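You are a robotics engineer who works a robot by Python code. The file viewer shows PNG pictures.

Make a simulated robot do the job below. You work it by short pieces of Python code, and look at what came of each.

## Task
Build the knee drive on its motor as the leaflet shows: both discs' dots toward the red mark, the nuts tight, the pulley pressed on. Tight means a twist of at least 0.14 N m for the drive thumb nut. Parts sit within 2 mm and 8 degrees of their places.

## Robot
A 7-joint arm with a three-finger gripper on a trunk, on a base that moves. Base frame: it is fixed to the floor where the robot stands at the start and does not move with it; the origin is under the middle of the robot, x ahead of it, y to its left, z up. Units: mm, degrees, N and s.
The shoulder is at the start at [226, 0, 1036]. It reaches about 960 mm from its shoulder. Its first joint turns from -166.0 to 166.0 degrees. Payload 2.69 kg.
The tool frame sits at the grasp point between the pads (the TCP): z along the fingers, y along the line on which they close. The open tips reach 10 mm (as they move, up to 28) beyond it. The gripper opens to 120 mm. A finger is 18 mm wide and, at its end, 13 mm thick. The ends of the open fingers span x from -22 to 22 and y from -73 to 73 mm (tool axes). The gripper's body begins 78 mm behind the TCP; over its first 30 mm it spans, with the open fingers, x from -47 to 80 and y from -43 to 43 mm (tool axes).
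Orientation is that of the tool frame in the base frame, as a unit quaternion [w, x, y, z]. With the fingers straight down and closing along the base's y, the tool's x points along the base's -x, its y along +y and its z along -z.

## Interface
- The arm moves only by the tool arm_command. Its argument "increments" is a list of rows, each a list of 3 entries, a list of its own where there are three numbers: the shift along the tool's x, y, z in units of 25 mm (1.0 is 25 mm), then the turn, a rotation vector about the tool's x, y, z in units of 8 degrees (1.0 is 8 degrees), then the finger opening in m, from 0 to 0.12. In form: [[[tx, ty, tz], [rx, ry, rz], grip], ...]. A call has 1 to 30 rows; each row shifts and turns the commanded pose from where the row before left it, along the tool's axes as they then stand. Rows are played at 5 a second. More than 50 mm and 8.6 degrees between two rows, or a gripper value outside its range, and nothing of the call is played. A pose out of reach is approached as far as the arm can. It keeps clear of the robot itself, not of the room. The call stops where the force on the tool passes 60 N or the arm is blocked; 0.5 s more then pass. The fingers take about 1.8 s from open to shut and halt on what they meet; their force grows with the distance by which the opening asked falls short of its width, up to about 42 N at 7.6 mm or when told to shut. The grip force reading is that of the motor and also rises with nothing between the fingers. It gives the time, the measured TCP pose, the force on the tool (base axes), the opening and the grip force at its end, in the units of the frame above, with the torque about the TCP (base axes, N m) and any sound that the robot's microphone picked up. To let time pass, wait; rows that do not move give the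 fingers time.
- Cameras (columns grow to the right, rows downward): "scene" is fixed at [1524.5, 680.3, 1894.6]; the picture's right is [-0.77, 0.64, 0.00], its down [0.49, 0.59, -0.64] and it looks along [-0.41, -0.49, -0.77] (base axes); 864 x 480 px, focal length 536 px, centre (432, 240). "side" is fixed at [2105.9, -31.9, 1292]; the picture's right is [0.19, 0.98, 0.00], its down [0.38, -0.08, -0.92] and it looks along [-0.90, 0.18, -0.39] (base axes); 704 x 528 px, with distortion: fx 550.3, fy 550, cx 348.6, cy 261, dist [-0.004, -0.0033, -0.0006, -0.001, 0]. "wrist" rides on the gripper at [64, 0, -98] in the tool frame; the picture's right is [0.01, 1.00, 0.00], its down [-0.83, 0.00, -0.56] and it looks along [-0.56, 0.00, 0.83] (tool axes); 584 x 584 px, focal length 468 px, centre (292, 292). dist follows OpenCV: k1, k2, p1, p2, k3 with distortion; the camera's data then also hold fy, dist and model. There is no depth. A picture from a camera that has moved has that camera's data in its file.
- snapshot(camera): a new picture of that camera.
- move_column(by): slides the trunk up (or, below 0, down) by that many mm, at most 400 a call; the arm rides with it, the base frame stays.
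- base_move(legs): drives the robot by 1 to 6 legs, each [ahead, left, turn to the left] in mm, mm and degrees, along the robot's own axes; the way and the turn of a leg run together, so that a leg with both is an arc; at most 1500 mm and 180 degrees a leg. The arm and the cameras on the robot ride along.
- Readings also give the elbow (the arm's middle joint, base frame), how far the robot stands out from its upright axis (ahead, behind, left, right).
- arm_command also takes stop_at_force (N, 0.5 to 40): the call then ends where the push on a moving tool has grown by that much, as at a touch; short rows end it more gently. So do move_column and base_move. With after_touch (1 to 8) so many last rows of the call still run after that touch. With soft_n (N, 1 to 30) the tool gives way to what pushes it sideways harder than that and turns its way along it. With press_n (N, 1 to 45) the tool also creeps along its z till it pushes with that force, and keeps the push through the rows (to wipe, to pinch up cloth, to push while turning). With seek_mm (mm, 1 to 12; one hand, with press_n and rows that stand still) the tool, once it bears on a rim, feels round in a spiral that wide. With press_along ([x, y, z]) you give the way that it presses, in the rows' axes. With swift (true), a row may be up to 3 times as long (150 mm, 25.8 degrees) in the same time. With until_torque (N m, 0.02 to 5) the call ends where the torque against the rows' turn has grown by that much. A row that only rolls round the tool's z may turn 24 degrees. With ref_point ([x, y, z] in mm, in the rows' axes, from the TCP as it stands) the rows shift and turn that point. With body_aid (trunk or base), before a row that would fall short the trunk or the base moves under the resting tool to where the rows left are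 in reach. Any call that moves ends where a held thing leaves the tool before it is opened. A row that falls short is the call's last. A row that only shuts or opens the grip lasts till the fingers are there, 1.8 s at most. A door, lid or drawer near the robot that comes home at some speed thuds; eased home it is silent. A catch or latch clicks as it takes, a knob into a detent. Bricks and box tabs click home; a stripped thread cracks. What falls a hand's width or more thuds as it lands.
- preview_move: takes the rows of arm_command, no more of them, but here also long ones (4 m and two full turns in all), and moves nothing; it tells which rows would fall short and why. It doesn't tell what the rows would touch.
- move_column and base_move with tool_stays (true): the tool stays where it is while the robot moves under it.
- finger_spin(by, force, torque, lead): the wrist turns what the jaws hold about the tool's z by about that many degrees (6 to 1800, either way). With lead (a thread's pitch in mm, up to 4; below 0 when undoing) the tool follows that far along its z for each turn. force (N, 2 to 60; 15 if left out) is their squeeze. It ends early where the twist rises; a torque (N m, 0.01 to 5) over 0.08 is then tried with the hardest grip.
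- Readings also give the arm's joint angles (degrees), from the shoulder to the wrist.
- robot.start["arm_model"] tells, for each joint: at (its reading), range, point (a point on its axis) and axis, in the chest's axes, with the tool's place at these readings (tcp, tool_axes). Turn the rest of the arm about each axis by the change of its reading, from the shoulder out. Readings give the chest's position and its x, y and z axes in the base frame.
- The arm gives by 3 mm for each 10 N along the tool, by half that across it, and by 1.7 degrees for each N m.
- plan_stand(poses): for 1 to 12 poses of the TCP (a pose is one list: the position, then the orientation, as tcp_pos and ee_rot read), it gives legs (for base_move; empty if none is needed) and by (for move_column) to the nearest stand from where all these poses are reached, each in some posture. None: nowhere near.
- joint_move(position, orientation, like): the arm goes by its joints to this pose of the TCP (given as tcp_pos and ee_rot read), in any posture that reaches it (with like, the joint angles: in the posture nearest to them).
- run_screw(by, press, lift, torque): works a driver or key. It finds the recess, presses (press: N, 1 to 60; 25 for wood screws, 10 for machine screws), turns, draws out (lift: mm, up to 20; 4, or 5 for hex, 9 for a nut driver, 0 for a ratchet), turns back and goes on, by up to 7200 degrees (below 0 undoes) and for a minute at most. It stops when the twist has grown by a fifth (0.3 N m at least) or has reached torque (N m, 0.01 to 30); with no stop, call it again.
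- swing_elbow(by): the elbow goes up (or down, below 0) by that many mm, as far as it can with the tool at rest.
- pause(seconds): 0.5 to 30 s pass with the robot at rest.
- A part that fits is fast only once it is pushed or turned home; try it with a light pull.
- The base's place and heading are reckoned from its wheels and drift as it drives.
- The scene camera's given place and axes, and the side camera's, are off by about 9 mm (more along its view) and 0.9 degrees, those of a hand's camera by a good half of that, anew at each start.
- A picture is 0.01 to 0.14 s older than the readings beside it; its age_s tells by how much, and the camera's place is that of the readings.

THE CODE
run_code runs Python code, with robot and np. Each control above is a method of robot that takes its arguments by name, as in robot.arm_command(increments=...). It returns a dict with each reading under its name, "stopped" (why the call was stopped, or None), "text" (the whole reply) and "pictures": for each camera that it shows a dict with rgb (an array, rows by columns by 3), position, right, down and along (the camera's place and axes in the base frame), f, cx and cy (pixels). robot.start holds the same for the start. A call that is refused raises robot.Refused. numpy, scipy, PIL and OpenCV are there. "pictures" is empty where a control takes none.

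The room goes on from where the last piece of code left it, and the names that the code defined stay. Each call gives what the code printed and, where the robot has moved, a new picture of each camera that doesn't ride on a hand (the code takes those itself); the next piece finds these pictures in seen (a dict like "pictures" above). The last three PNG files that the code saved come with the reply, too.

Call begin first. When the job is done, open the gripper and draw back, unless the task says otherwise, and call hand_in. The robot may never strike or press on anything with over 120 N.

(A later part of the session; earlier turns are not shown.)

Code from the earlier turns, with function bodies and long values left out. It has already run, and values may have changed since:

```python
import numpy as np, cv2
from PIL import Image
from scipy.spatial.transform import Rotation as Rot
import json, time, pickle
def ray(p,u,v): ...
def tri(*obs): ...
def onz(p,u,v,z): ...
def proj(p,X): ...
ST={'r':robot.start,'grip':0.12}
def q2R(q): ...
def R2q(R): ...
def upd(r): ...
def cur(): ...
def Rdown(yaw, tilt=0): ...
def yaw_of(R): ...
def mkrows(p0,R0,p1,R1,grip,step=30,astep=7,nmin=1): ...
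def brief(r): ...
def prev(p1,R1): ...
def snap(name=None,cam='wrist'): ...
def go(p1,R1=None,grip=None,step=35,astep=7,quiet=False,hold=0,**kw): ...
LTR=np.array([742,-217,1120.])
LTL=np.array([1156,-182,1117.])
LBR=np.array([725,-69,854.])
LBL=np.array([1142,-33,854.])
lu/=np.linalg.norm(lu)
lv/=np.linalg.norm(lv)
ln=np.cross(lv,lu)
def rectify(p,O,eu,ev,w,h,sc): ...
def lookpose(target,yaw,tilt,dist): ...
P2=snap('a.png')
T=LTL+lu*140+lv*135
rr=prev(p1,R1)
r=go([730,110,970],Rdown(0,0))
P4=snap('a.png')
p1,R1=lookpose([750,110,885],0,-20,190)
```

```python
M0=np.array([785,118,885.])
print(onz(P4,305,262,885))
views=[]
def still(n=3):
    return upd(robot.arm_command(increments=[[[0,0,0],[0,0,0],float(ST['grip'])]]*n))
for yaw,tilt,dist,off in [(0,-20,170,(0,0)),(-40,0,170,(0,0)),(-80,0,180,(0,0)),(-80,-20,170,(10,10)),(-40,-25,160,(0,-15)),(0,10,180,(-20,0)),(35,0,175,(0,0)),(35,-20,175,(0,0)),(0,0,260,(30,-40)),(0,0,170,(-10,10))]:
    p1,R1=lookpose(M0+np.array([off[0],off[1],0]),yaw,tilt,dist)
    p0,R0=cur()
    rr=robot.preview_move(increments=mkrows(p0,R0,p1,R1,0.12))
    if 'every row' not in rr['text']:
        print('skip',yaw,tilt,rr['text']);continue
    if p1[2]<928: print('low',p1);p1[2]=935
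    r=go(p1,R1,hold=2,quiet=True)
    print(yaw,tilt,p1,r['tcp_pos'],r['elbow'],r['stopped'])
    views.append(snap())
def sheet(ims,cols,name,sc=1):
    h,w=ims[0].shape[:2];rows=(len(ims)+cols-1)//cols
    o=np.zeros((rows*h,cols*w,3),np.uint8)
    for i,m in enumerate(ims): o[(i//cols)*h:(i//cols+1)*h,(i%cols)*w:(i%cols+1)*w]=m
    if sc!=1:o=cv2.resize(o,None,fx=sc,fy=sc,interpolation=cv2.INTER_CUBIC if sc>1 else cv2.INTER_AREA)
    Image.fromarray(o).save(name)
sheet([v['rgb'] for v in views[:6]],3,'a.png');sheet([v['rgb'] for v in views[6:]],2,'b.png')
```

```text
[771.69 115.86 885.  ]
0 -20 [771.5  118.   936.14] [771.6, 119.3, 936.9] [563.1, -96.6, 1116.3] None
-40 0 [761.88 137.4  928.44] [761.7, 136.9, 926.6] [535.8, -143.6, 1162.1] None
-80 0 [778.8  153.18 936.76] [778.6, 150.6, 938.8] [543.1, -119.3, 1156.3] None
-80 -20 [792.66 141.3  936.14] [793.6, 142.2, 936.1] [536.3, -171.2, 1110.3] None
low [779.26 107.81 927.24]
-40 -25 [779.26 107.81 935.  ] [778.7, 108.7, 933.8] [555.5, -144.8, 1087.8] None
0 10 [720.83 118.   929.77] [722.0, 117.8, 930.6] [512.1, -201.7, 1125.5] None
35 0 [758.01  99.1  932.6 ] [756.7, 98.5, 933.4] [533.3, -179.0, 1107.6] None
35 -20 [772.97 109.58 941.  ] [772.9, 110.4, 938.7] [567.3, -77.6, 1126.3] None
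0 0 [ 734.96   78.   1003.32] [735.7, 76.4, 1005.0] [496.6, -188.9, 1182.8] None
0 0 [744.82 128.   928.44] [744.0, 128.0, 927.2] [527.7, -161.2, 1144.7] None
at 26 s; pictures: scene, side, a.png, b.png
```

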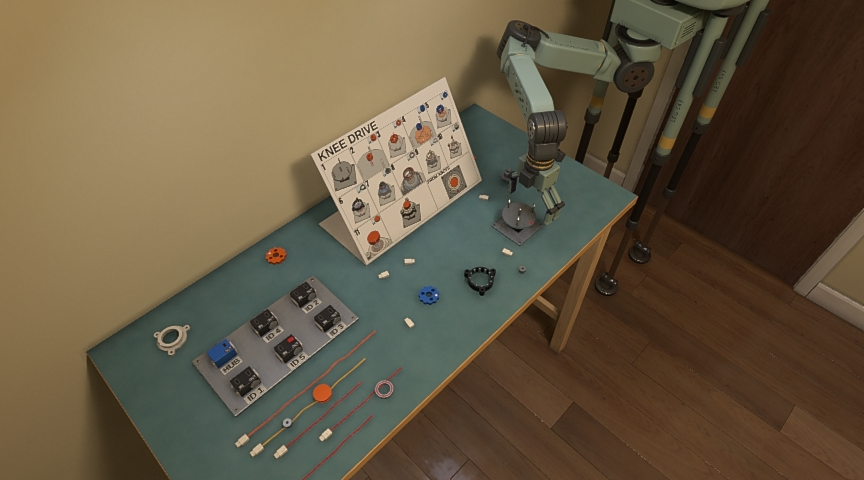

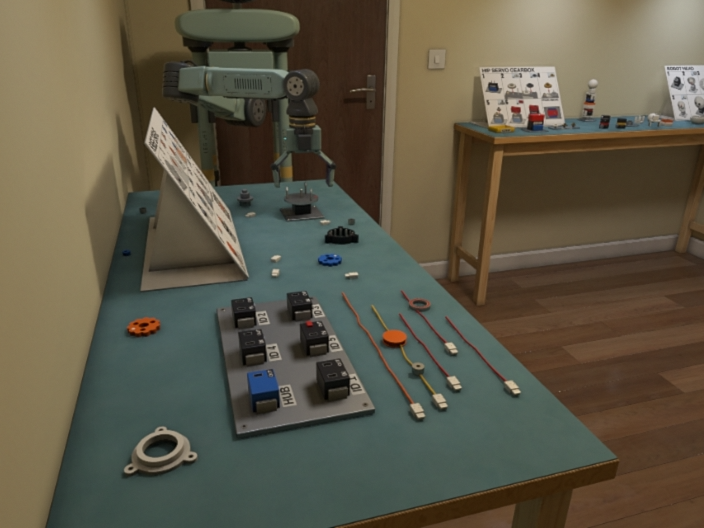

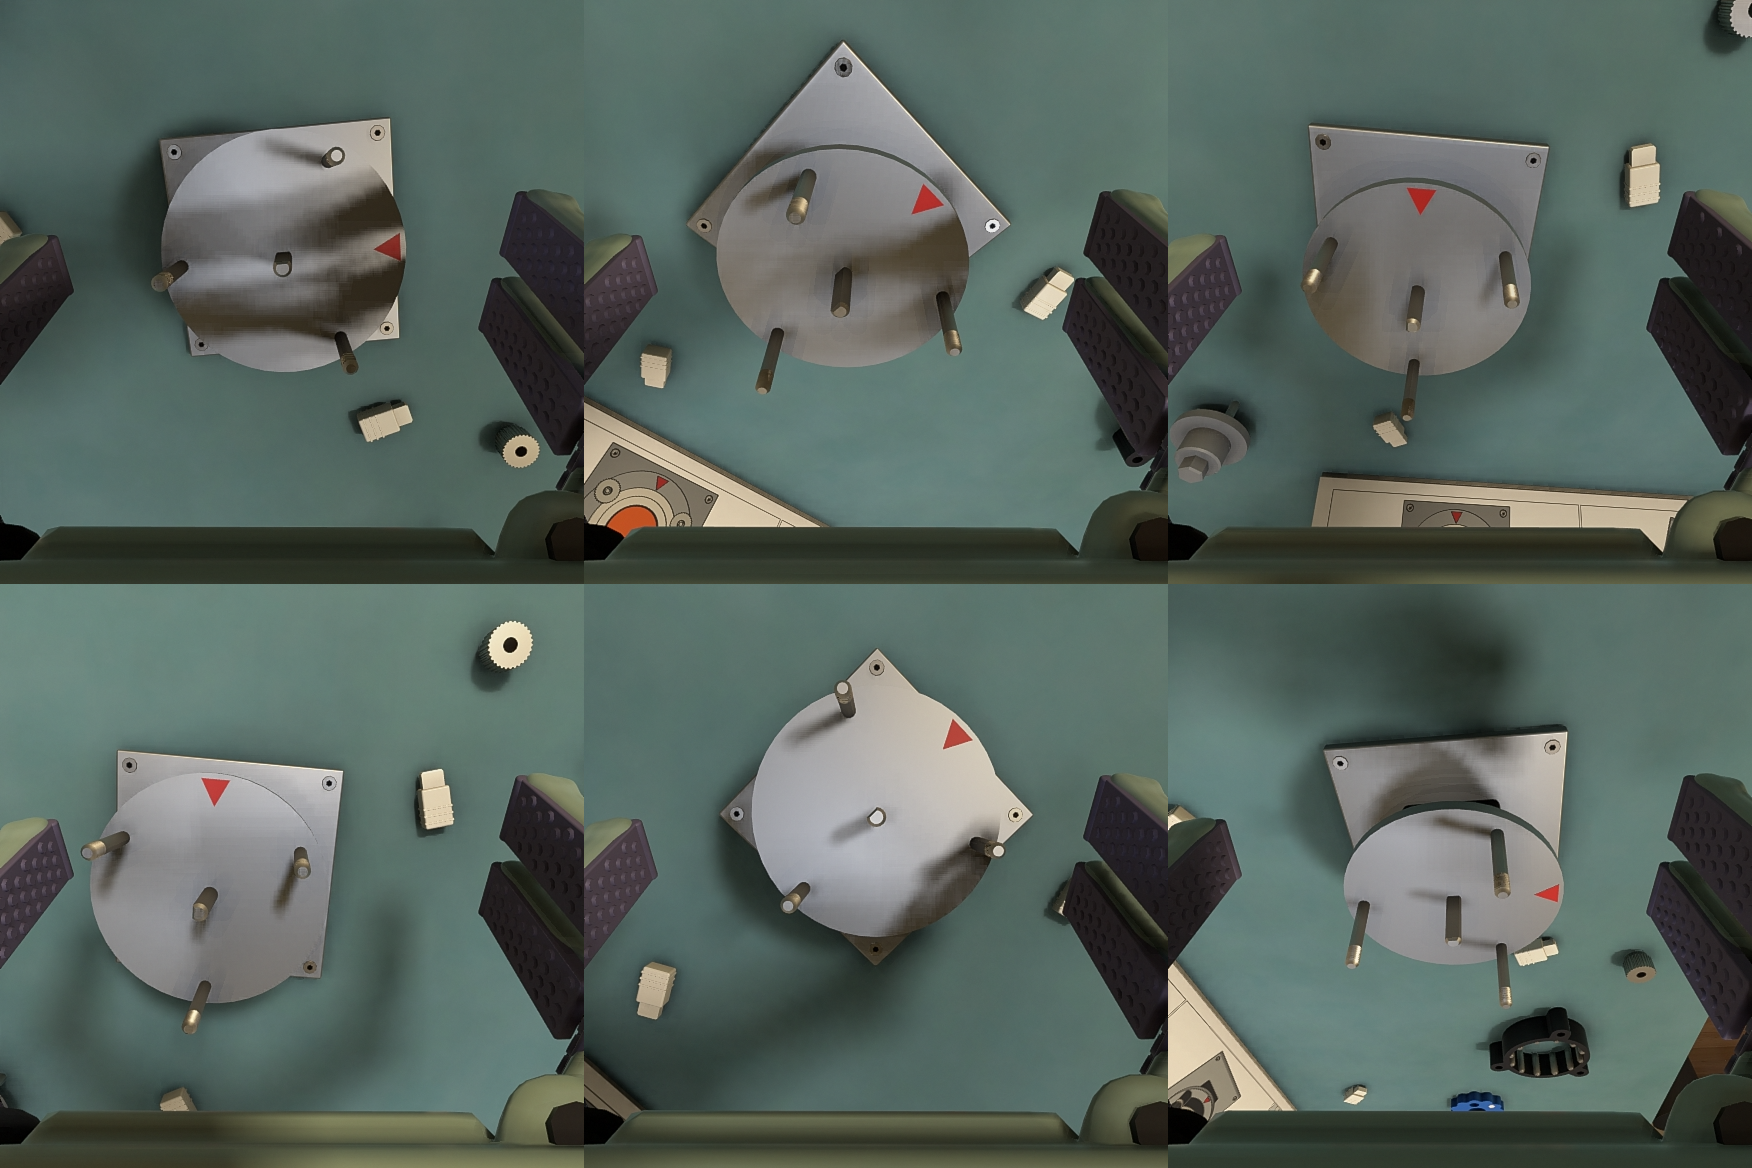

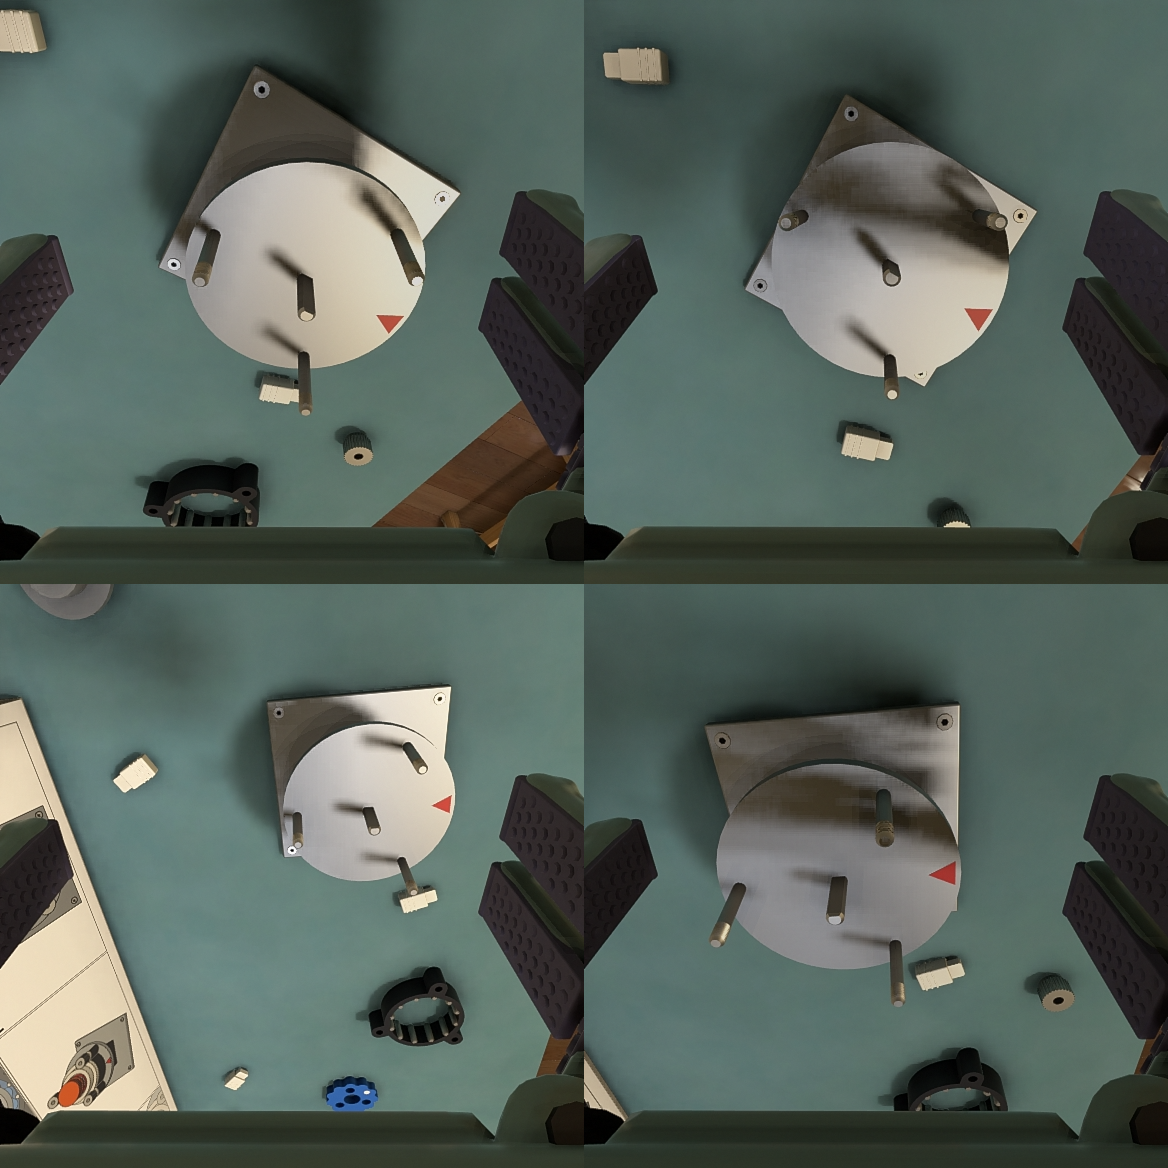

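```python
from scipy.optimize import least_squares
clicks=[
dict(A=(174,152),B=(377,133),C=(387,328),D=(201,344),S1=(337,156),S2=(350,367),S3=(159,284),sh=(282,264),nut=(521,451)),
dict(A=(120,226),B=(259,67),C=(408,226),S1=(213,217),S2=(371,350),S3=(178,389),sh=(257,311)),
dict(B=(155,142),C=(365,160),S1=(141,288),S2=(345,303),S3=(240,416),sh=(245,326)),
dict(B=(129,181),C=(329,199),D=(310,383),S1=(88,269),S2=(303,288),S3=(189,444),sh=(200,330),nut=(510,61)),
dict(A=(153,230),B=(293,83),C=(431,231),D=(291,365),S1=(258,104),S2=(414,267),S3=(203,323),sh=(292,233)),
dict(A=(172,179),B=(384,163),S1=(335,308),S2=(339,419),S3=(184,380),sh=(286,357),nut=(473,391)),
dict(A=(262,90),B=(442,198),D=(174,264),S1=(417,281),S2=(306,412),S3=(200,281),sh=(307,315),nut=(358,456)),
dict(A=(267,114),B=(436,216),D=(176,286),C=(337,373),S1=(416,222),S2=(308,394),S3=(202,222),sh=(308,278)),
dict(A=(279,129),B=(440,115),D=(292,266),S1=(422,185),S2=(414,308),S3=(298,261),sh=(375,246)),
dict(A=(139,157),B=(360,138),S1=(301,256),S2=(315,419),S3=(132,358),sh=(252,334),nut=(474,416))]
def darkc(im,u,v,r=5):
    g=im.astype(float).mean(2)
    for it in range(3):
        yy,xx=np.mgrid[int(round(v))-r-1:int(round(v))+r+2,int(round(u))-r-1:int(round(u))+r+2]
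        m=((xx-u)**2+(yy-v)**2)<=r*r;G=g[yy,xx]
        hi=np.percentile(G[m],75);lo=G[m].min()
        w=np.clip((hi-G)/(hi-lo)-0.3,0,0.4)*m
        u,v=(w*xx).sum()/w.sum(),(w*yy).sum()/w.sum()
    return u,v
def redc(im,near=None):
    f=im.astype(float);s_=(f[...,0]-0.5*(f[...,1]+f[...,2]))/(f.sum(2)+20)
    m=((s_>0.25)&(np.abs(f[...,1]-f[...,2])<22)).astype(np.uint8)
    n,lab,st,c=cv2.connectedComponentsWithStats(m)
    if near is None: k=1+np.argmax(st[1:,4])
    else:
        dd=np.linalg.norm(c-np.array(near),axis=1)+1e3*(st[:,4]<30);dd[0]=1e9;k=np.argmin(dd)
    return tuple(c[k]),st[k,4]
obs=[]
for i,(v,c) in enumerate(zip(views,clicks)):
    for k,uv in c.items():
        w=0.6
        if k in 'ABCD': uv=darkc(v['rgb'],*uv,r=4);w=1
        if k=='nut': uv=darkc(v['rgb'],*uv,r=8);w=1
        obs.append((i,k,np.array(uv,float),w))
    uv,a=redc(v['rgb']);print(i,np.round(uv,1),a)
    obs.append((i,'red',np.array(uv),1))
names=sorted({o[1] for o in obs})
def camR(p): 
    Rm=np.stack([p['right'],p['down'],p['along']],1);u,_,vt=np.linalg.svd(Rm);return u@vt
for v in views[:4]:
    p,R=v['tcp'];print(R.T@(v['position']-p),(R.T@camR(v)).ravel().round(4))
def corr(p,x):
    Rc=camR(p);q=dict(p);R2=Rc@Rot.from_rotvec(x[3:6]).as_matrix()
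    q['position']=np.array(p['position'])+Rc@x[:3];q['right'],q['down'],q['along']=R2.T
    q['f']=p['f']*(1+x[6]);q['cx']=p['cx']-0.5;q['cy']=p['cy']-0.5
    return q
X0={k:tri(*[(views[o[0]],*o[2]) for o in obs if o[1]==k])[0] for k in names}
def res(x,fixf=True):
    vs=[corr(v,x[:7]) for v in views];P={k:x[7+3*j:10+3*j] for j,k in enumerate(names)}
    return np.concatenate([(proj(vs[i],P[k])-uv)*w for i,k,uv,w in obs]+[[x[6]*(1e4 if fixf else 1)]])
x0=np.concatenate([np.zeros(7)]+[X0[k] for k in names])
print('before',np.sqrt(np.mean(res(x0)**2)))
for ff in (False,True):
    sol=least_squares(res,x0,loss='soft_l1',x_scale='jac',args=(ff,));print(np.sqrt(np.mean(sol.fun**2)),sol.x[:3],np.degrees(sol.x[3:6]),sol.x[6]*100)
for j,k in enumerate(names):print(k,sol.x[7+3*j:10+3*j])
e=sol.fun[:-1].reshape(-1,2)
for i in range(len(views)):
    ee=np.array([e[j] for j,o in enumerate(obs) if o[0]==i]);print(i,ee.mean(0),ee.std(0))
```

```text
0 [391.  247.3] 346
1 [341.9 200.6] 424
2 [252.7 197.2] 376
3 [214.8 204. ] 355
4 [371.7 151.5] 369
5 [382.  309.3] 203
6 [388.9 321.3] 202
7 [394. 316.] 259
8 [444.  220.3] 144
9 [361.9 289.3] 292
[ 64.93  -1.69 -97.71] [ 0.01 -0.83 -0.56  1.    0.    0.   -0.   -0.56  0.83]
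[ 62.78   1.39 -99.53] [ 0.01 -0.83 -0.56  1.    0.    0.   -0.   -0.56  0.83]
[ 66.7    0.94 -97.15] [ 0.01 -0.83 -0.55  1.    0.    0.   -0.   -0.55  0.83]
[ 64.91   0.96 -98.49] [ 0.   -0.83 -0.56  1.    0.    0.   -0.   -0.56  0.83]
before 3.2761299633041645
1.569037452032087 [ 1.14  1.63 -4.43] [0.35 0.52 0.05] -2.023252670817725
1.5726995212803427 [ 0.77  2.03 -7.75] [ 0.47  0.63 -0.03] -0.00011062719987471088
A [734.02  73.51 856.02]
B [725.82 157.78 856.15]
C [810.28 165.82 855.43]
D [817.68  81.09 856.75]
S1 [738.72 134.39 924.18]
S2 [801.37 140.53 924.08]
S3 [775.19  83.02 924.1 ]
nut [867.78 230.21 863.1 ]
red [768.1  157.45 894.78]
sh [771.92 119.4  916.08]
0 [3.06 2.93] [0.96 1.14]
1 [-1.27  0.18] [0.37 0.3 ]
2 [0.86 1.89] [0.59 0.52]
3 [ 0.32 -1.13] [0.56 0.68]
4 [-0.87 -0.45] [0.66 0.31]
5 [-0.29  0.28] [0.54 0.54]
6 [-1.71 -0.16] [0.77 0.47]
7 [1.33 0.18] [0.76 0.75]
8 [ 0.66 -0.19] [0.66 0.19]
9 [-0.77 -2.56] [0.58 0.79]
at 26 s; pictures: none, as the robot has not moved
```

```python
XC=sol.x[:7].copy();PT={k:sol.x[7+3*j:10+3*j].copy() for j,k in enumerate(names)}
def feat(p):
    q=corr(p,XC);o=[]
    for k,r_ in (('A',4),('B',4),('nut',8)):
        u,v=proj(q,PT[k]);u,v=darkc(p['rgb'],u,v,r=r_+3);o.append(darkc(p['rgb'],u,v,r=r_))
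    o.append(redc(p['rgb'])[0]);return np.array(o)
def rel(t=(0,0,0),rv=(0,0,0),hold=2,n=1,**kw):
    rows=[[[x/25/n for x in t],[x/8/n for x in rv],float(ST['grip'])]]*n+[[[0,0,0],[0,0,0],float(ST['grip'])]]*hold
    return upd(robot.arm_command(increments=rows,**kw))
f0=feat(snap())
for t in [(0,0,0)]*3+[(0,0.3,0)]*4+[(0,-0.3,0)]*4+[(0,5,0),(0,-5,0),(0.5,0,0),(0.5,0,0),(-0.5,0,0),(-0.5,0,0),(0,0,-20),(0,0,20)]:
    r=rel(t);p=snap();f=feat(p)
    print(t,r['tcp_pos'],r['ee_rot'],p['position'],(f-f0).ravel(),r['joint angles'])
```

```text
(0, 0, 0) [744.1, 128.0, 927.2] [0.0, -0.003, 1.0, 0.0] [ 681.3  129.3 1027.3] [-0.42 -0.66 -0.51 -0.4   2.5   7.48 -0.   -0.68] [34.0, 107.7, -88.6, 92.5, -72.1, 90.6, -121.4]
(0, 0, 0) [744.1, 128.0, 927.1] [0.0, -0.002, 1.0, 0.0] [ 681.4  129.3 1027.3] [-0.41 -0.57 -0.47 -0.42  2.57  7.53 -0.   -0.68] [34.0, 107.7, -88.6, 92.5, -72.1, 90.6, -121.4]
(0, 0, 0) [744.1, 128.0, 927.2] [0.0, -0.002, 1.0, 0.0] [ 681.4  129.3 1027.3] [-0.41 -0.66 -0.5  -0.44  2.57  7.5   0.03 -0.73] [34.0, 107.7, -88.6, 92.5, -72.1, 90.6, -121.4]
(0, 0.3, 0) [744.1, 128.0, 927.2] [0.0, -0.002, 1.0, 0.0] [ 681.4  129.3 1027.3] [-0.43 -0.67 -0.52 -0.41  2.55  7.49  0.   -0.74] [34.0, 107.7, -88.6, 92.5, -72.1, 90.6, -121.4]
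(0, 0.3, 0) [744.2, 131.5, 927.5] [0.0, -0.003, 1.0, 0.0] [ 682.2  130.1 1026.3] [-4.59 -0.09 -4.82 -0.14 -0.7   7.95 -4.84 -0.21] [33.8, 107.7, -88.6, 92.4, -72.1, 90.6, -121.3]
(0, 0.3, 0) [744.2, 131.4, 927.6] [0.0, -0.002, 1.0, 0.0] [ 682.2  130.  1026.3] [-4.07 -0.09 -4.26 -0.21 -0.3   7.75 -4.03 -0.43] [33.8, 107.7, -88.6, 92.4, -72.1, 90.6, -121.3]
(0, 0.3, 0) [744.2, 131.4, 927.6] [0.0, -0.002, 1.0, 0.0] [ 682.2  130.  1026.3] [-4.13 -0.1  -4.29 -0.2  -0.35  7.74 -4.12 -0.4 ] [33.8, 107.7, -88.6, 92.4, -72.1, 90.6, -121.3]
(0, -0.3, 0) [744.2, 131.4, 927.6] [0.0, -0.003, 1.0, 0.0] [ 682.2  130.  1026.3] [-4.12 -0.05 -4.26 -0.2  -0.31  7.75 -4.07 -0.4 ] [33.8, 107.7, -88.6, 92.4, -72.1, 90.6, -121.3]
(0, -0.3, 0) [744.9, 129.0, 927.3] [0.0, -0.002, 1.0, 0.0] [ 682.7  128.8 1026.2] [-2.76 -2.44 -2.44 -2.48  1.25  6.4  -2.13 -2.66] [33.8, 107.7, -88.6, 92.3, -72.2, 90.6, -121.4]
(0, -0.3, 0) [744.9, 129.0, 927.3] [0.0, -0.002, 1.0, 0.0] [ 682.6  128.8 1026.2] [-2.74 -2.16 -2.45 -2.25  1.26  6.76 -2.   -2.26] [33.8, 107.7, -88.6, 92.3, -72.2, 90.6, -121.4]
(0, -0.3, 0) [744.5, 127.9, 926.1] [0.0, -0.002, 1.0, 0.0] [ 681.1  128.3 1026.3] [-0.15 -0.45 -0.12 -0.27  2.62  7.48 -0.   -0.56] [34.0, 107.7, -88.6, 92.5, -72.2, 90.6, -121.4]
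(0, 5, 0) [745.2, 132.7, 926.5] [0.0, -0.002, 1.0, 0.0] [ 681.7  133.4 1025.9] [-13.72  -1.32 -14.01  -1.34  -6.89   7.22 -14.17  -1.6 ] [33.2, 107.7, -88.7, 92.1, -72.2, 90.6, -121.1]
(0, -5, 0) [744.7, 127.5, 927.5] [0.0, -0.003, 1.0, 0.0] [ 681.6  129.2 1026.1] [-1.59 -1.47 -1.44 -1.38  1.91  7.22 -0.99 -1.61] [33.9, 107.7, -88.6, 92.4, -72.2, 90.6, -121.4]
(0.5, 0, 0) [744.7, 127.5, 927.7] [0.0, -0.002, 1.0, 0.0] [ 681.6  129.3 1026.2] [-1.34 -1.12 -1.33 -1.19  1.86  7.21 -0.99 -1.39] [33.9, 107.7, -88.6, 92.4, -72.2, 90.6, -121.4]
(0.5, 0, 0) [743.4, 128.8, 927.0] [0.0, -0.003, 1.0, 0.0] [ 679.6  129.4 1025.7] [-0.17  2.83 -1.16  2.88  1.43  9.12 -0.94  2.25] [34.1, 107.7, -88.5, 92.8, -72.1, 90.6, -121.2]
(-0.5, 0, 0) [744.1, 128.3, 928.0] [0.0, -0.002, 1.0, 0.0] [ 681.2  129.3 1025.9] [ 1.31  0.17  0.88  0.46  3.32  7.79  1.06 -0.1 ] [34.1, 107.7, -88.5, 92.6, -72.2, 90.6, -121.4]
(-0.5, 0, 0) [744.7, 128.6, 927.5] [0.0, -0.002, 1.0, 0.0] [ 682.2  128.7 1026.8] [-1.06 -1.41 -1.02 -1.28  2.07  7.09 -0.93 -1.62] [33.9, 107.7, -88.6, 92.4, -72.2, 90.7, -121.4]
(0, 0, -20) [744.3, 128.8, 947.3] [0.0, -0.003, 1.0, 0.001] [ 682.9  128.8 1045.6] [ 11.89 -15.72  -7.25 -14.25  -9.61 -19.99  -7.27 -29.19] [33.8, 109.0, -87.1, 91.2, -70.8, 92.3, -121.9]
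(0, 0, 20) [744.3, 130.2, 926.8] [0.0, -0.003, 1.0, 0.0] [ 681.6  129.1 1026.6] [-2.22 -0.99 -1.72 -0.96  1.78  7.99 -1.48 -0.86] [33.8, 107.6, -88.5, 92.4, -72.3, 90.8, -121.3]
at 40 s; pictures: scene, side
```

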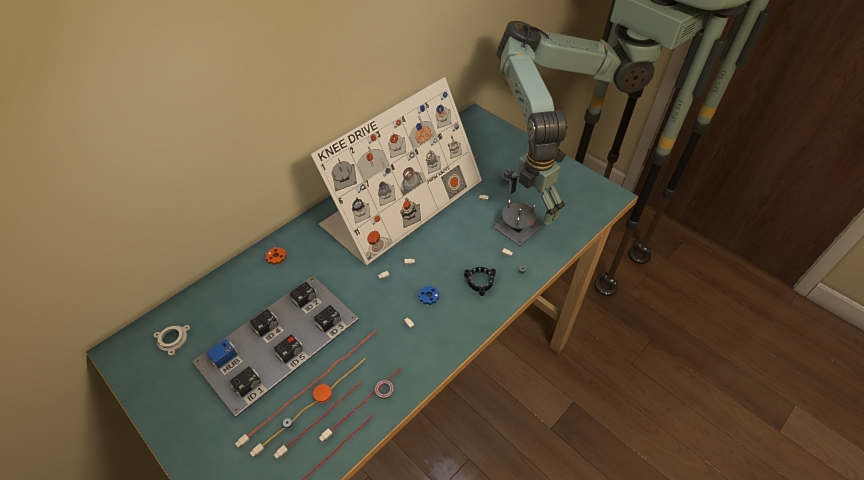

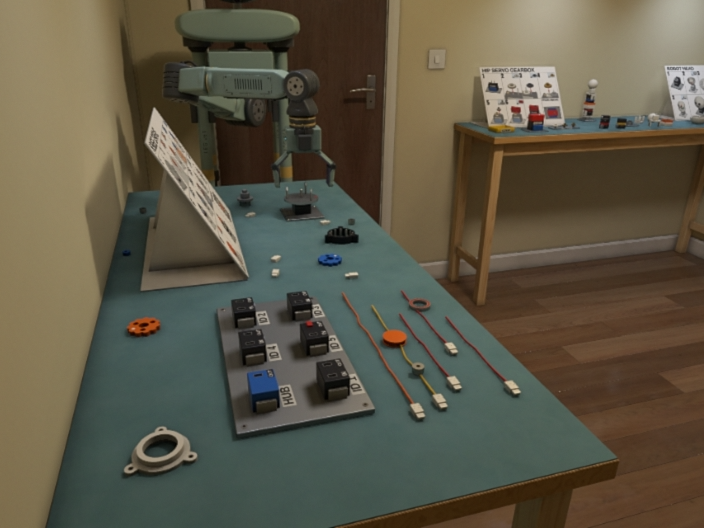

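```python
from scipy.ndimage import map_coordinates, gaussian_filter1d
AM=robot.start['arm_model']
def FK(r):
    q=np.radians(np.array(r['joint angles'])-np.array(AM['at']))
    R=np.eye(3);t=np.zeros(3);pts=[]
    for i in range(7):
        a=np.array(AM['axis'][i]);a=a/np.linalg.norm(a);c=np.array(AM['point'][i])
        pts.append(R@c+t)
        Ri=Rot.from_rotvec(a*q[i]).as_matrix();t=R@(c-Ri@c)+t;R=R@Ri
    Ca=np.array(r['chest axes']).T;u,_,vt=np.linalg.svd(Ca);Ca=u@vt;cp=np.array(r['chest position'])
    Ta=np.array(AM['tool_axes']).T;u,_,vt=np.linalg.svd(Ta);Ta=u@vt
    return cp+Ca@(R@np.array(AM['tcp'])+t),Ca@R@Ta,[cp+Ca@x for x in pts]
print(FK(ST['r'])[0],ST['r']['tcp_pos'],np.array(FK(ST['r'])[2]),ST['r']['elbow'])
def snap(name=None,cam='wrist'):
    p=robot.snapshot(camera=cam)['pictures'][cam]
    p['tcp']=cur();p['r']={k:v for k,v in ST['r'].items() if k!='pictures'}
    if name: Image.fromarray(p['rgb']).save(name)
    return p
def edgesearch(img,uv,nrm,W=4,fn=None,sign=0,minG=4):
    # returns offset along the normal and strength
    s_=np.arange(-W-1,W+1.01,0.25);tg=np.stack([-nrm[:,1],nrm[:,0]],1)
    F=img.astype(np.float32) if fn is None else fn(img.astype(np.float32))[...,None]
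    prof=0
    for tt in (-1,0,1):
        P=uv[:,None,:]+s_[None,:,None]*nrm[:,None,:]+tt*tg[:,None,:]
        prof=prof+np.stack([map_coordinates(F[...,c],[P[...,1],P[...,0]],order=1,mode='nearest') for c in range(F.shape[2])],-1)/3
    g=gaussian_filter1d(prof,2.0,axis=1,order=1)*4
    G=np.sqrt((g**2).mean(-1)) if sign==0 else np.clip(sign*g.mean(-1),0,None)
    Gw=G*np.exp(-0.5*(s_/(W*0.9))**2)[None];Gw[:,:4]=0;Gw[:,-4:]=0
    k=Gw.argmax(1);idx=np.arange(len(k))
    for it in range(3):
        k=np.clip(k,1,len(s_)-2);k=k+(G[idx,k+1]>G[idx,k]).astype(int)-((G[idx,k-1]>G[idx,k])&(G[idx,k+1]<=G[idx,k])).astype(int)
    k=np.clip(k,1,len(s_)-2)
    a,b,c=G[idx,k-1],G[idx,k],G[idx,k+1]
    d=np.clip(0.5*(a-c)/(a-2*b+c-1e-9),-1,1)
    ok=(b>minG)&(b>=a)&(b>=c)&(uv.min(1)>W+2)&(uv.max(1)<img.shape[0]-W-3)
    return s_[k]+0.25*d,b,ok
def circ(c,r,n=72,a0=0,a1=360):
    a=np.radians(np.linspace(a0,a1,n,endpoint=(a1-a0<360)))
    return np.array(c,float)+r*np.stack([np.cos(a),np.sin(a),0*a],1),np.stack([-np.sin(a),np.cos(a),0*a],1)
def seg(a,b,n,e=0.12):
    a=np.array(a,float);b=np.array(b,float);t=np.linspace(e,1-e,n)[:,None]
    return a+t*(b-a),np.tile((b-a)/np.linalg.norm(b-a),(n,1))
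def pn(cam,X,T):
    uv=proj(cam,X);t=proj(cam,X+0.05*T)-uv;t/=np.linalg.norm(t,axis=1)[:,None]
    return uv,np.stack([t[:,1],-t[:,0]],1)
def Rz(d): return Rot.from_euler('z',d,degrees=True).as_matrix()
def mkcam(pos,Rc,rgb=None,f=467.6):
    return dict(position=np.array(pos,float),right=Rc[:,0],down=Rc[:,1],along=Rc[:,2],f=f,cx=291.5,cy=291.5,rgb=rgb)
def pert(cam,x):
    return mkcam(cam['position']+x[:3],Rot.from_rotvec(np.radians(x[3:6])).as_matrix()@camR(cam),cam['rgb'],cam['f'])
def draw(img,ptsl,box=None,sc=3,cols=None):
    if box is None: box=(0,0,img.shape[1],img.shape[0])
    x0,y0,x1,y1=[int(b) for b in box]
    o=cv2.warpAffine(img,np.array([[sc,0,-x0*sc+(sc-1)/2],[0,sc,-y0*sc+(sc-1)/2]],float),((x1-x0)*sc,(y1-y0)*sc),flags=cv2.INTER_CUBIC)
    cols=cols or [(0,255,0),(255,255,0),(255,0,255),(0,255,255),(255,255,255),(255,0,0)]
    for j,P in enumerate(ptsl):
        for u,v in np.array(P).reshape(-1,2):
            if np.isfinite(u) and abs(u)<5000 and abs(v)<5000: cv2.circle(o,(int(round(((u-x0)*sc+(sc-1)/2)*16)),int(round(((v-y0)*sc+(sc-1)/2)*16))),16,cols[j%len(cols)],-1,cv2.LINE_AA,4)
    return o
# motor model: origin at the flange top centre, +y to the red mark
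def mpts(g):
    Rf,b,zp,Rs,Hs,Hh,t0,t1,tw,a=g
    P=dict(A=(-b,-b,zp),B=(-b,b,zp),C=(b,b,zp),D=(b,-b,zp),S1=(-Rs*.8660,Rs*.5,Hs),S2=(Rs*.8660,Rs*.5,Hs),S3=(0,-Rs,Hs),sh=(0,0,Hh))
    return {k:np.array(v,float) for k,v in P.items()}
def medges(g):
    Rf,b,zp,Rs,Hs,Hh,t0,t1,tw,a=g
    E=[circ((0,0,0),Rf,90),seg((0,t0,0),(tw,t1,0),5,.2),seg((tw,t1,0),(-tw,t1,0),5,.2),seg((-tw,t1,0),(0,t0,0),5,.2)]
    return np.vstack([e[0] for e in E]),np.vstack([e[1] for e in E])
G0=np.array([44,42.4,-38.7,36.4,29.3,21.3,32,42,5,48.]);MP=np.array([771.9,119.4,894.8,5.6])
def tomotor(cam,MP):
    R=Rz(MP[3]);return mkcam(R.T@(cam['position']-MP[:3]),R.T@camR(cam),cam['rgb'],cam['f'])
cams=[tomotor(corr(v,XC),MP) for v in views]
for i,c in enumerate(cams):
    P=mpts(G0);oo=[o for o in obs if o[0]==i and o[1] in P]
    so=least_squares(lambda x:np.concatenate([(proj(pert(c,x),P[k])-uv)*w for _,k,uv,w in oo]+[x[:3]/3,x[3:]/0.5]),np.zeros(6));cams[i]=pert(c,so.x)
sheet([draw(c['rgb'],[proj(c,medges(G0)[0]),proj(c,np.array(list(mpts(G0).values())))],(140,80,460,420),2) for c in cams[:6]],3,'a.png')
```

```text
[745.31 129.81 927.7 ] [744.3, 130.2, 926.8] [[ 226.78    0.6  1138.12]
 [ 226.8     0.6  1038.12]
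 [ 312.33  -56.61 1070.83]
 [ 531.26 -160.82 1147.96]
 [ 619.44  -79.69 1160.09]
 [ 745.7   130.04 1163.1 ]
 [ 745.61  129.94 1093.1 ]] [528.8, -159.8, 1149.2]
at 40 s; pictures: a.png
```

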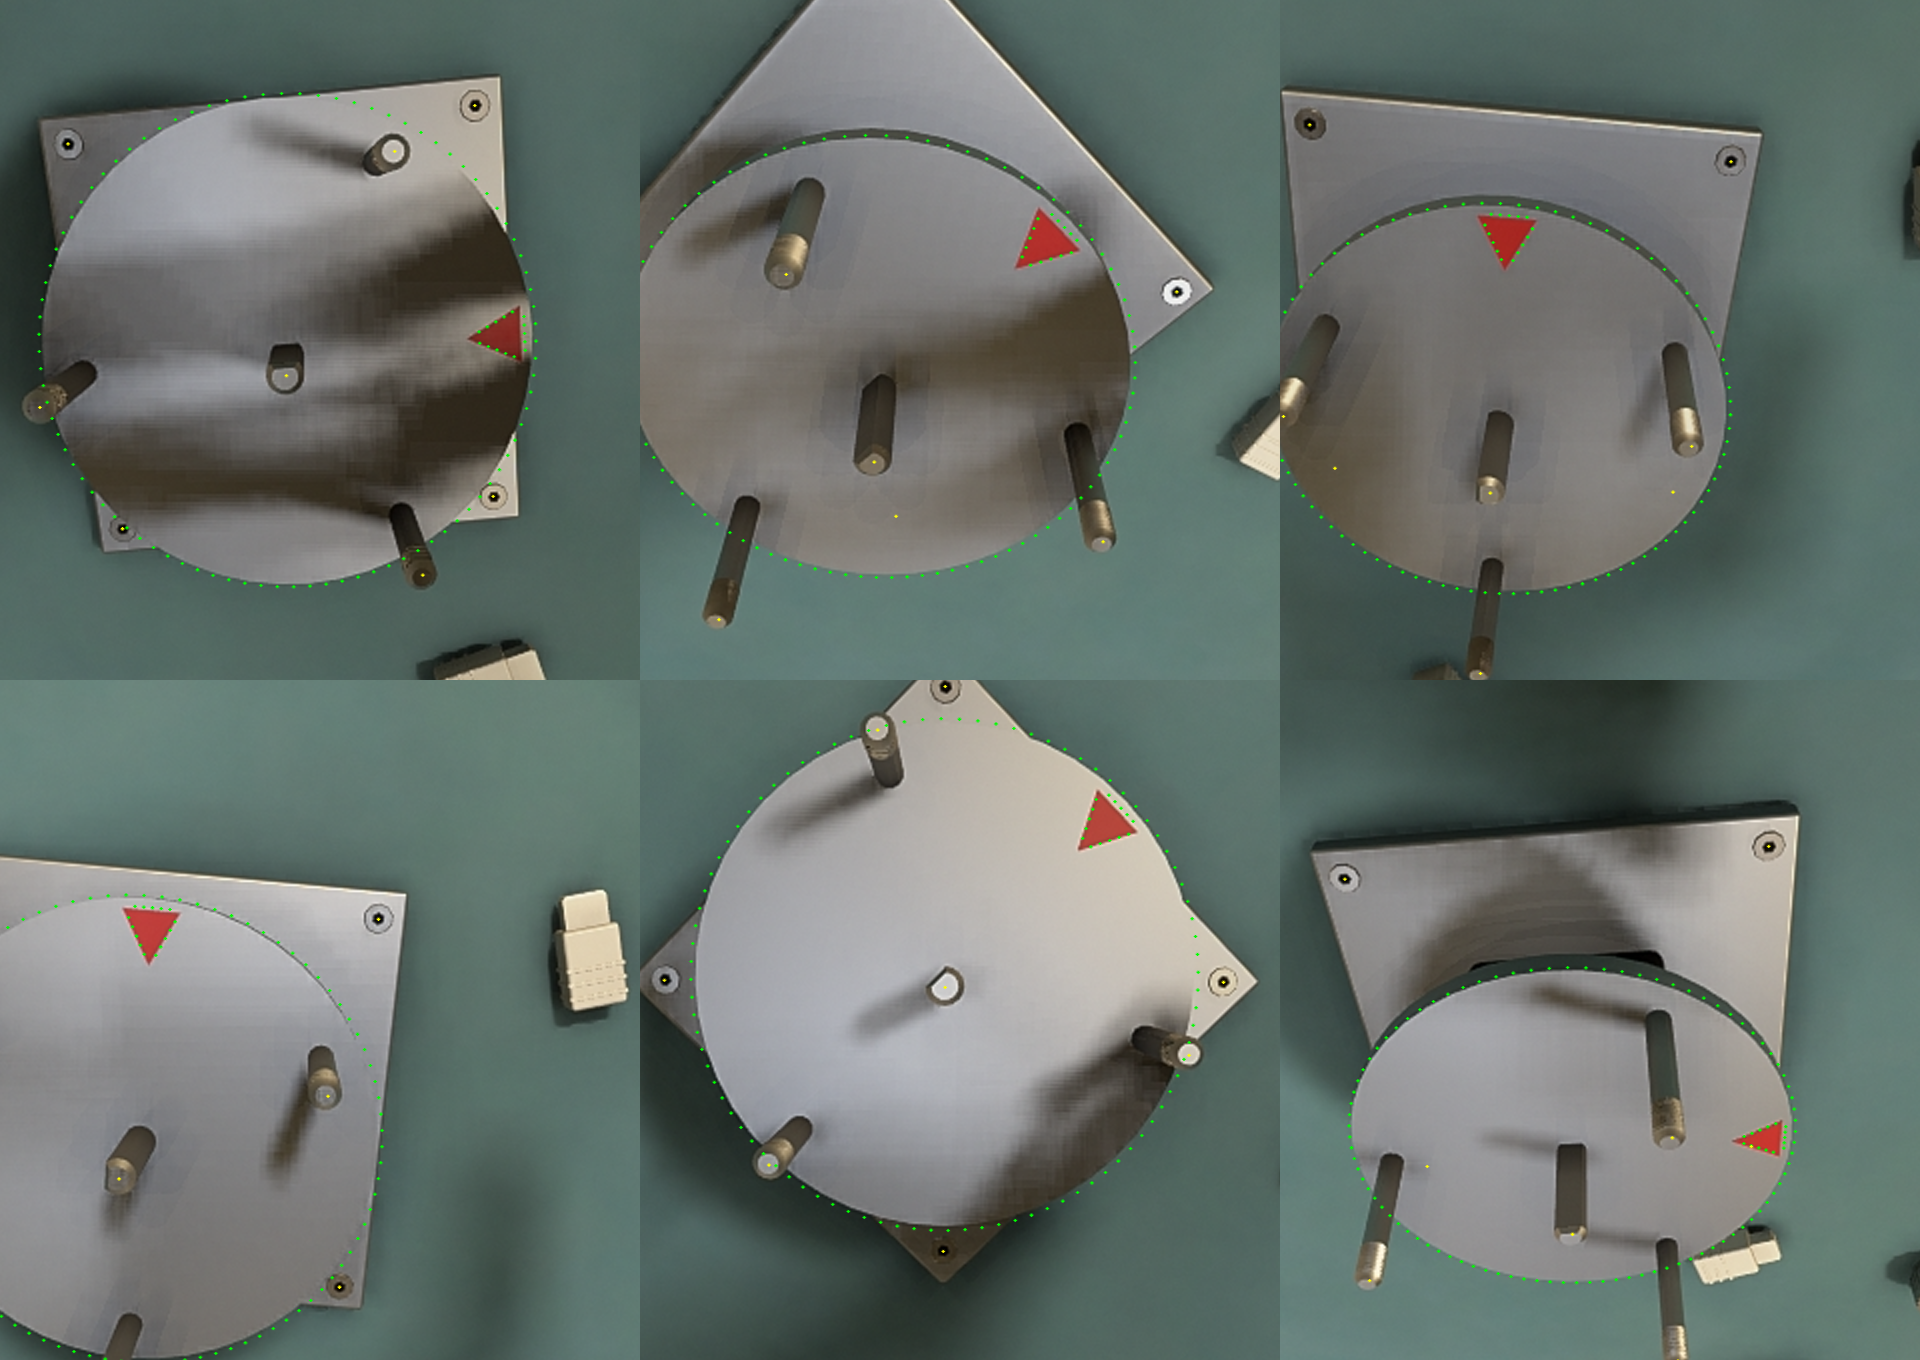

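```python
CMD={'p':np.array([744.4,128.6,927.2]),'R':q2R([0.0,-0.0025,1.0,0.0])}
def sync(r=None):
    r=r or ST['r'];p,R=np.array(r['tcp_pos'],float),q2R(r['ee_rot'])
    CMD['p']=p;CMD['R']=R
def play(rows,**kw):
    for i in range(0,len(rows),30):
        rr=rows[i:i+30]
        r=upd(robot.arm_command(increments=rr,**kw))
        for t,rv,g in rr:
            CMD['p']=CMD['p']+CMD['R']@np.array(t)*25;CMD['R']=CMD['R']@Rot.from_rotvec(np.radians(np.array(rv)*8)).as_matrix();ST['grip']=g
        if r['stopped'] or any(k in kw for k in ('press_n','soft_n')) or np.linalg.norm(CMD['p']-np.array(r['tcp_pos']))>8:
            sync(r)
            if r['stopped'] or i+30<len(rows): break
    return r
def Z(n,g=None): return [[[0,0,0],[0,0,0],float(ST['grip'] if g is None else g)]]*n
def go(p1=None,R1=None,grip=None,step=35,astep=7,quiet=False,hold=2,check=True,**kw):
    p0,R0=CMD['p'],CMD['R']
    if p1 is None:p1=p0
    if R1 is None: R1=R0
    g=ST['grip'] if grip is None else grip
    rows=mkrows(p0,R0,p1,R1,g,step,astep)
    if check and (np.linalg.norm(np.array(p1)-p0)>15 or len(rows)>2):
        rr=robot.preview_move(increments=mkrows(p0,R0,p1,R1,g,max(step,np.linalg.norm(np.array(p1)-p0)/25),max(astep,8)))
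        if 'every row' not in rr['text']: raise RuntimeError(rr['text'])
    r=play(rows+Z(hold,g),**kw)
    if not quiet: brief(r)
    return r
def snap(name=None,cam='wrist'):
    p=robot.snapshot(camera=cam)['pictures'][cam]
    p['tcp']=cur();p['r']={k:v for k,v in ST['r'].items() if k!='pictures'};p['cmd']=(CMD['p'].copy(),CMD['R'].copy())
    if name: Image.fromarray(p['rgb']).save(name)
    return p
def motor_meas(c,g,W=4,mask=None):
    X,T=medges(g);uv,n=pn(c,X,T);d,b,ok=edgesearch(c['rgb'],uv,n,W)
    if mask is not None: ok&=mask(uv)
    ok&=uv[:,1]<520
    scr={}
    P=mpts(g)
    for k in 'ABCD':
        X_=P[k];t=(0-X_[2])/(c['position'][2]-X_[2]);h=X_+t*(c['position']-X_)
        if np.linalg.norm(h[:2])<g[0]+3.5: continue
        u,v=proj(c,X_)
        if not(14<u<570 and 14<v<515) or (mask is not None and not mask(np.array([[u,v]]))[0]): continue
        u2,v2=darkc(c['rgb'],u,v,r=max(4,W+1));u2,v2=darkc(c['rgb'],u2,v2,r=4)
        if np.hypot(u2-u,v2-v)<W+1.5: scr[k]=np.array([u2,v2])
    return dict(ok=ok,q=uv+d[:,None]*n,n=n,scr=scr)
def motor_res(c,g,m):
    X,T=medges(g);e=((proj(c,X)-m['q'])*m['n']).sum(1)[m['ok']];P=mpts(g)
    return np.concatenate([e/0.4]+[(proj(c,P[k])-uv)/0.25 for k,uv in m['scr'].items()])
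def fit_motor(c0,g,Ws=(9,5,3,2),sp=2.0,sa=0.3,mask=None):
    x=np.zeros(6)
    for W in Ws:
        m=motor_meas(pert(c0,x),g,W,mask)
        so=least_squares(lambda x:np.concatenate([motor_res(pert(c0,x),g,m),x[:3]/sp,x[3:]/sa]),x,loss='cauchy',f_scale=max(1.5,W/1.5));x=so.x
    e=motor_res(pert(c0,x),g,m)
    return pert(c0,x),x,m,(int((np.abs(e)<2).sum()),len(e),''.join(m['scr']))
G=G0.copy();G[0]=43.4;G[7]=41.5
views2=[]
for yaw,tilt,dist,off in [(0,0,160,(0,0)),(30,0,165,(0,0)),(45,-15,170,(10,0)),(-20,-28,170,(0,0)),(-45,0,160,(0,0)),(-90,0,165,(0,0)),(-90,-20,175,(0,0)),(-120,0,170,(0,0)),(-150,0,170,(0,0)),(-110,0,240,(0,0)),(-60,12,190,(0,0)),(-30,0,250,(30,30)),(-30,0,200,(-30,-20))]:
    p1,R1=lookpose(MP[:3]+np.array([off[0],off[1],0]),yaw,tilt,dist)
    p1[2]=max(p1[2],940)
    try: r=go(p1,R1,quiet=True)
    except RuntimeError as ex: print('skip',yaw,tilt,ex);continue
    v=snap();views2.append(v)
    c,x,m,q=fit_motor(tomotor(corr(v,XC),MP),G);v['c']=c
    print(yaw,tilt,np.array(r['tcp_pos'])-p1,FK(r)[0]-p1,r['elbow'],x,q)
```

```text
0 0 [0.24 0.1  0.  ] [0.78 1.48 0.62] [525.6, -163.9, 1152.9] [-0.63  2.98  1.68 -0.51  0.29  0.04] (99, 107, 'AB')
30 0 [0.14 0.4  0.4 ] [1.01 0.29 0.59] [523.6, -176.0, 1135.0] [-1.04  1.37 -1.07 -0.37 -0.1   0.08] (102, 107, 'AB')
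45 -15 [ 0.26  0.46 -0.37] [-0.34  1.29 -0.58] [564.8, -104.3, 1104.3] [-1.77  2.07  1.72 -0.57 -0.28  0.09] (102, 108, 'ABD')
-20 -28 [-0.52  0.16 -0.82] [-0.73  0.93  0.77] [560.9, -101.3, 1123.0] [ 0.09  3.05  1.31 -0.67  0.38  0.36] (95, 99, 'ABC')
-45 0 [ 0.62  0.68 -0.2 ] [0.49 1.57 0.23] [530.9, -146.5, 1162.8] [ 1.47  0.41  0.27 -0.31  0.42 -0.05] (100, 105, 'ABC')
-90 0 [2.1  0.19 1.  ] [-0.09  0.46 -0.65] [536.4, -127.2, 1163.7] [ 1.27  0.39  0.32  0.1   0.56 -0.08] (105, 106, 'BC')
-90 -20 [0.7  0.72 0.4 ] [ 0.14  0.46 -0.28] [517.3, -193.2, 1123.8] [2.06 0.58 0.37 0.02 0.56 0.28] (84, 88, 'BC')
-120 0 [ 1.11  0.46 -0.6 ] [ 0.65 -0.7   0.25] [543.6, -120.5, 1162.0] [ 1.4  -1.29  0.62  0.28  0.38 -0.04] (98, 98, 'BCD')
-150 0 [-0.04  0.31 -0.8 ] [-0.22  1.03  0.52] [546.2, -121.6, 1154.8] [ 0.5  -2.49 -0.4   0.35  0.11  0.02] (94, 96, 'CD')
-110 0 [0.31 0.8  0.32] [0.05 0.32 0.78] [555.5, -77.3, 1165.5] [ 1.27 -0.52  1.09  0.31  0.39  0.14] (108, 109, 'BCD')
-60 12 [ 1.02 -0.07  0.01] [-0.19  1.08  0.14] [547.0, -110.0, 1159.2] [ 1.6   0.55  0.46 -0.15  0.53  0.02] (103, 107, 'BC')
-30 0 [-0.28  1.25 -0.1 ] [0.63 0.77 0.45] [554.1, -107.6, 1156.6] [ 0.72  1.83  2.27 -0.3   0.29  0.07] (106, 109, 'ABC')
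-30 0 [ 0.13  0.3  -0.8 ] [-0.64  1.    0.66] [522.3, -185.7, 1134.2] [ 0.64  1.48  1.33 -0.27  0.41  0.07] (102, 106, 'AB')
at 61 s; pictures: scene, side
```

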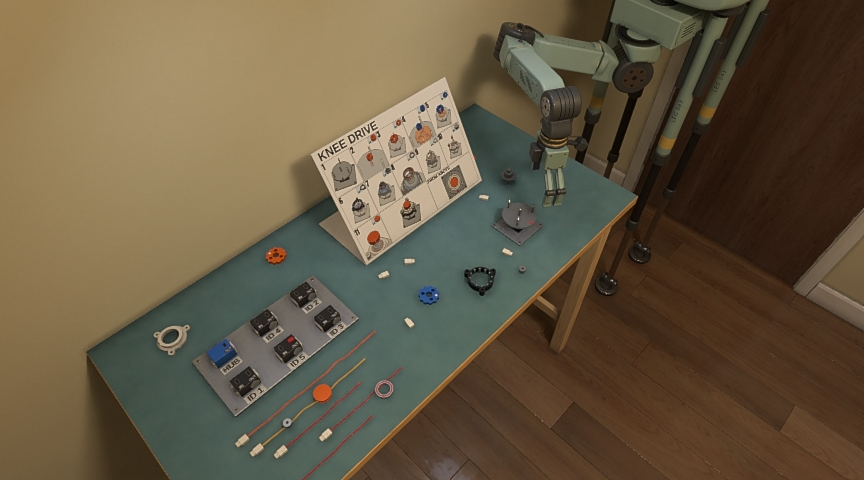

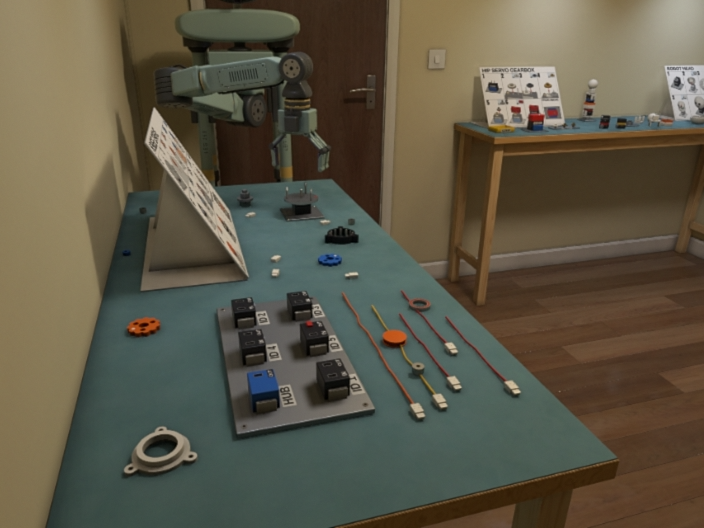

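```python
allv=views+views2
for v,c in zip(views,cams): v['c']=fit_motor(c,G)[0]
# nominal mount from the readings
Tn=np.mean([v['tcp'][1].T@(v['position']-v['tcp'][0]) for v in allv],0)
Rn=Rot.from_matrix([v['tcp'][1].T@camR(v) for v in allv]).mean().as_matrix()
Tn=np.array([64,0,-98.])*0.5+Tn*0.5
print(Tn,Rn.ravel().round(4))
def toolsrc(v,src):
    if src=='cam':
        R=camR(v)@Rn.T;return v['position']-R@Tn,R
    if src=='tcp': return v['tcp']
    if src=='fk': return FK(v['r'])[:2]
    if src=='cmd': return v['cmd']
def fuse(v,w=None):
    w=w or ({'cam':1,'tcp':1,'fk':1} if 'r' in v else {'cam':1,'tcp':1})
    S=[toolsrc(v,k) for k in w];ww=np.array(list(w.values()),float)
    return np.average([a for a,b in S],0,ww),Rot.from_matrix([b for a,b in S]).mean(ww).as_matrix()
def HE(h): return Tn+h[:3],Rn@Rot.from_rotvec(np.radians(h[3:6])).as_matrix()
from scipy.sparse import lil_matrix
gi=[0,1,2,3,4,5,6,7,8]
fz=[fuse(v) for v in allv]
def BA(freef):
    g=G.copy();h=np.array([5,1,-6,0,0,0.]);mp=MP.copy()
    cs=[v['c'] for v in allv]
    x=np.concatenate([g[gi],h,mp,[0],np.zeros(6*len(allv))])
    for it in range(2):
        def unpack(x):
            g=G.copy();g[gi]=x[:9];f=467.6*(1+x[19]/100)
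            cc=[pert(c,x[20+6*i:26+6*i]) for i,c in enumerate(cs)]
            for c in cc:c['f']=f
            return g,x[9:15],x[15:19],cc
        g,h,mp,cc=unpack(x);ms=[motor_meas(c,g,3 if it==0 else 2) for c in cc]
        def rs(x,split=False):
            g,h,mp,cc=unpack(x);t,Rh=HE(h);Rm=Rz(mp[3]);o=[];P=mpts(g)
            for i,(c,m) in enumerate(zip(cc,ms)):
                p,R=fz[i]
                dp=Rm@c['position']+mp[:3]-(p+R@t);dr=np.degrees(Rot.from_matrix(Rm@camR(c)@(R@Rh).T).as_rotvec())
                e=[motor_res(c,g,m),dp/0.5,dr/0.1]
                if i<len(views): e+=[(proj(c,P[k])-np.array(uv))/0.8 for k,uv in clicks[i].items() if k in('S1','S2','S3','sh')]
                o.append(np.concatenate(e))
            if split:return o
            return np.concatenate(o+[[x[19]/(3 if freef else 1e-3)]])
        o=rs(x,True);Sp=lil_matrix((sum(map(len,o))+1,len(x)));a=0
        Sp[:,:20]=1
        for i,e in enumerate(o):Sp[a:a+len(e),20+6*i:26+6*i]=1;a+=len(e)
        from scipy.optimize._numdiff import approx_derivative,group_columns
        grp=group_columns(Sp)
        so=least_squares(rs,x,jac=lambda x:approx_derivative(rs,x,method='2-point',abs_step=1e-4,sparsity=(Sp,grp)).toarray(),loss='cauchy',f_scale=2,x_scale='jac',max_nfev=25);x=so.x
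    return unpack(x),x[19],so
for ff in (True,False):
    t0=time.time();(g,h,mp,cc),df,so=BA(ff)
    print('f%',df,'cost',so.cost,'med',np.median(np.abs(so.fun)),time.time()-t0);print('g',g);print('h',h,'mp',mp)
t,Rh=HE(h);Rm=Rz(mp[3])
for src in ('cam','tcp','fk','cmd'):
    E=[]
    for v,c in list(zip(allv,cc))[len(views):]:
        Rt=Rm@camR(c)@Rh.T;pt=Rm@c['position']+mp[:3]-Rt@t
        p,R=toolsrc(v,src);E.append(np.concatenate([pt-p,np.degrees(Rot.from_matrix(Rt@R.T).as_rotvec())]))
    print(src,np.mean(E,0),np.std(E,0))
```

```text
[ 63.94   0.05 -98.55] [ 0.   -0.83 -0.56  1.    0.    0.   -0.   -0.56  0.83]
f% -0.39551269205606304 cost 525.0917474771485 med 0.21384576719489734 8.783219575881958
g [ 43.    42.07 -38.17  36.03  29.48  21.52  31.62  41.     4.95  48.  ]
h [ 1.37  3.01 -5.88  0.57 -0.01  0.  ] mp [771.6  119.22 894.13   5.22]
f% -6.652858691157168e-06 cost 518.6698794950189 med 0.21108611165728092 8.750016450881958
g [ 42.88  41.92 -38.03  35.94  29.43  21.49  31.52  40.88   4.94  48.  ]
h [ 1.46  3.   -6.07  0.58 -0.01 -0.  ] mp [771.6  119.21 894.18   5.22]
cam [-0.46 -0.16 -0.31 -0.02  0.02  0.02] [0.54 0.69 0.74 0.06 0.05 0.06]
tcp [-0.06  0.19  0.49 -0.02 -0.01  0.  ] [0.63 0.32 0.55 0.05 0.08 0.08]
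fk [ 0.27 -0.14  0.11 -0.01  0.03 -0.02] [0.55 0.63 0.44 0.03 0.04 0.06]
cmd [ 0.39  0.63  0.37 -0.01  0.22 -0.31] [0.28 0.2  0.17 0.13 0.16 0.16]
at 61 s; pictures: none, as the robot has not moved
```

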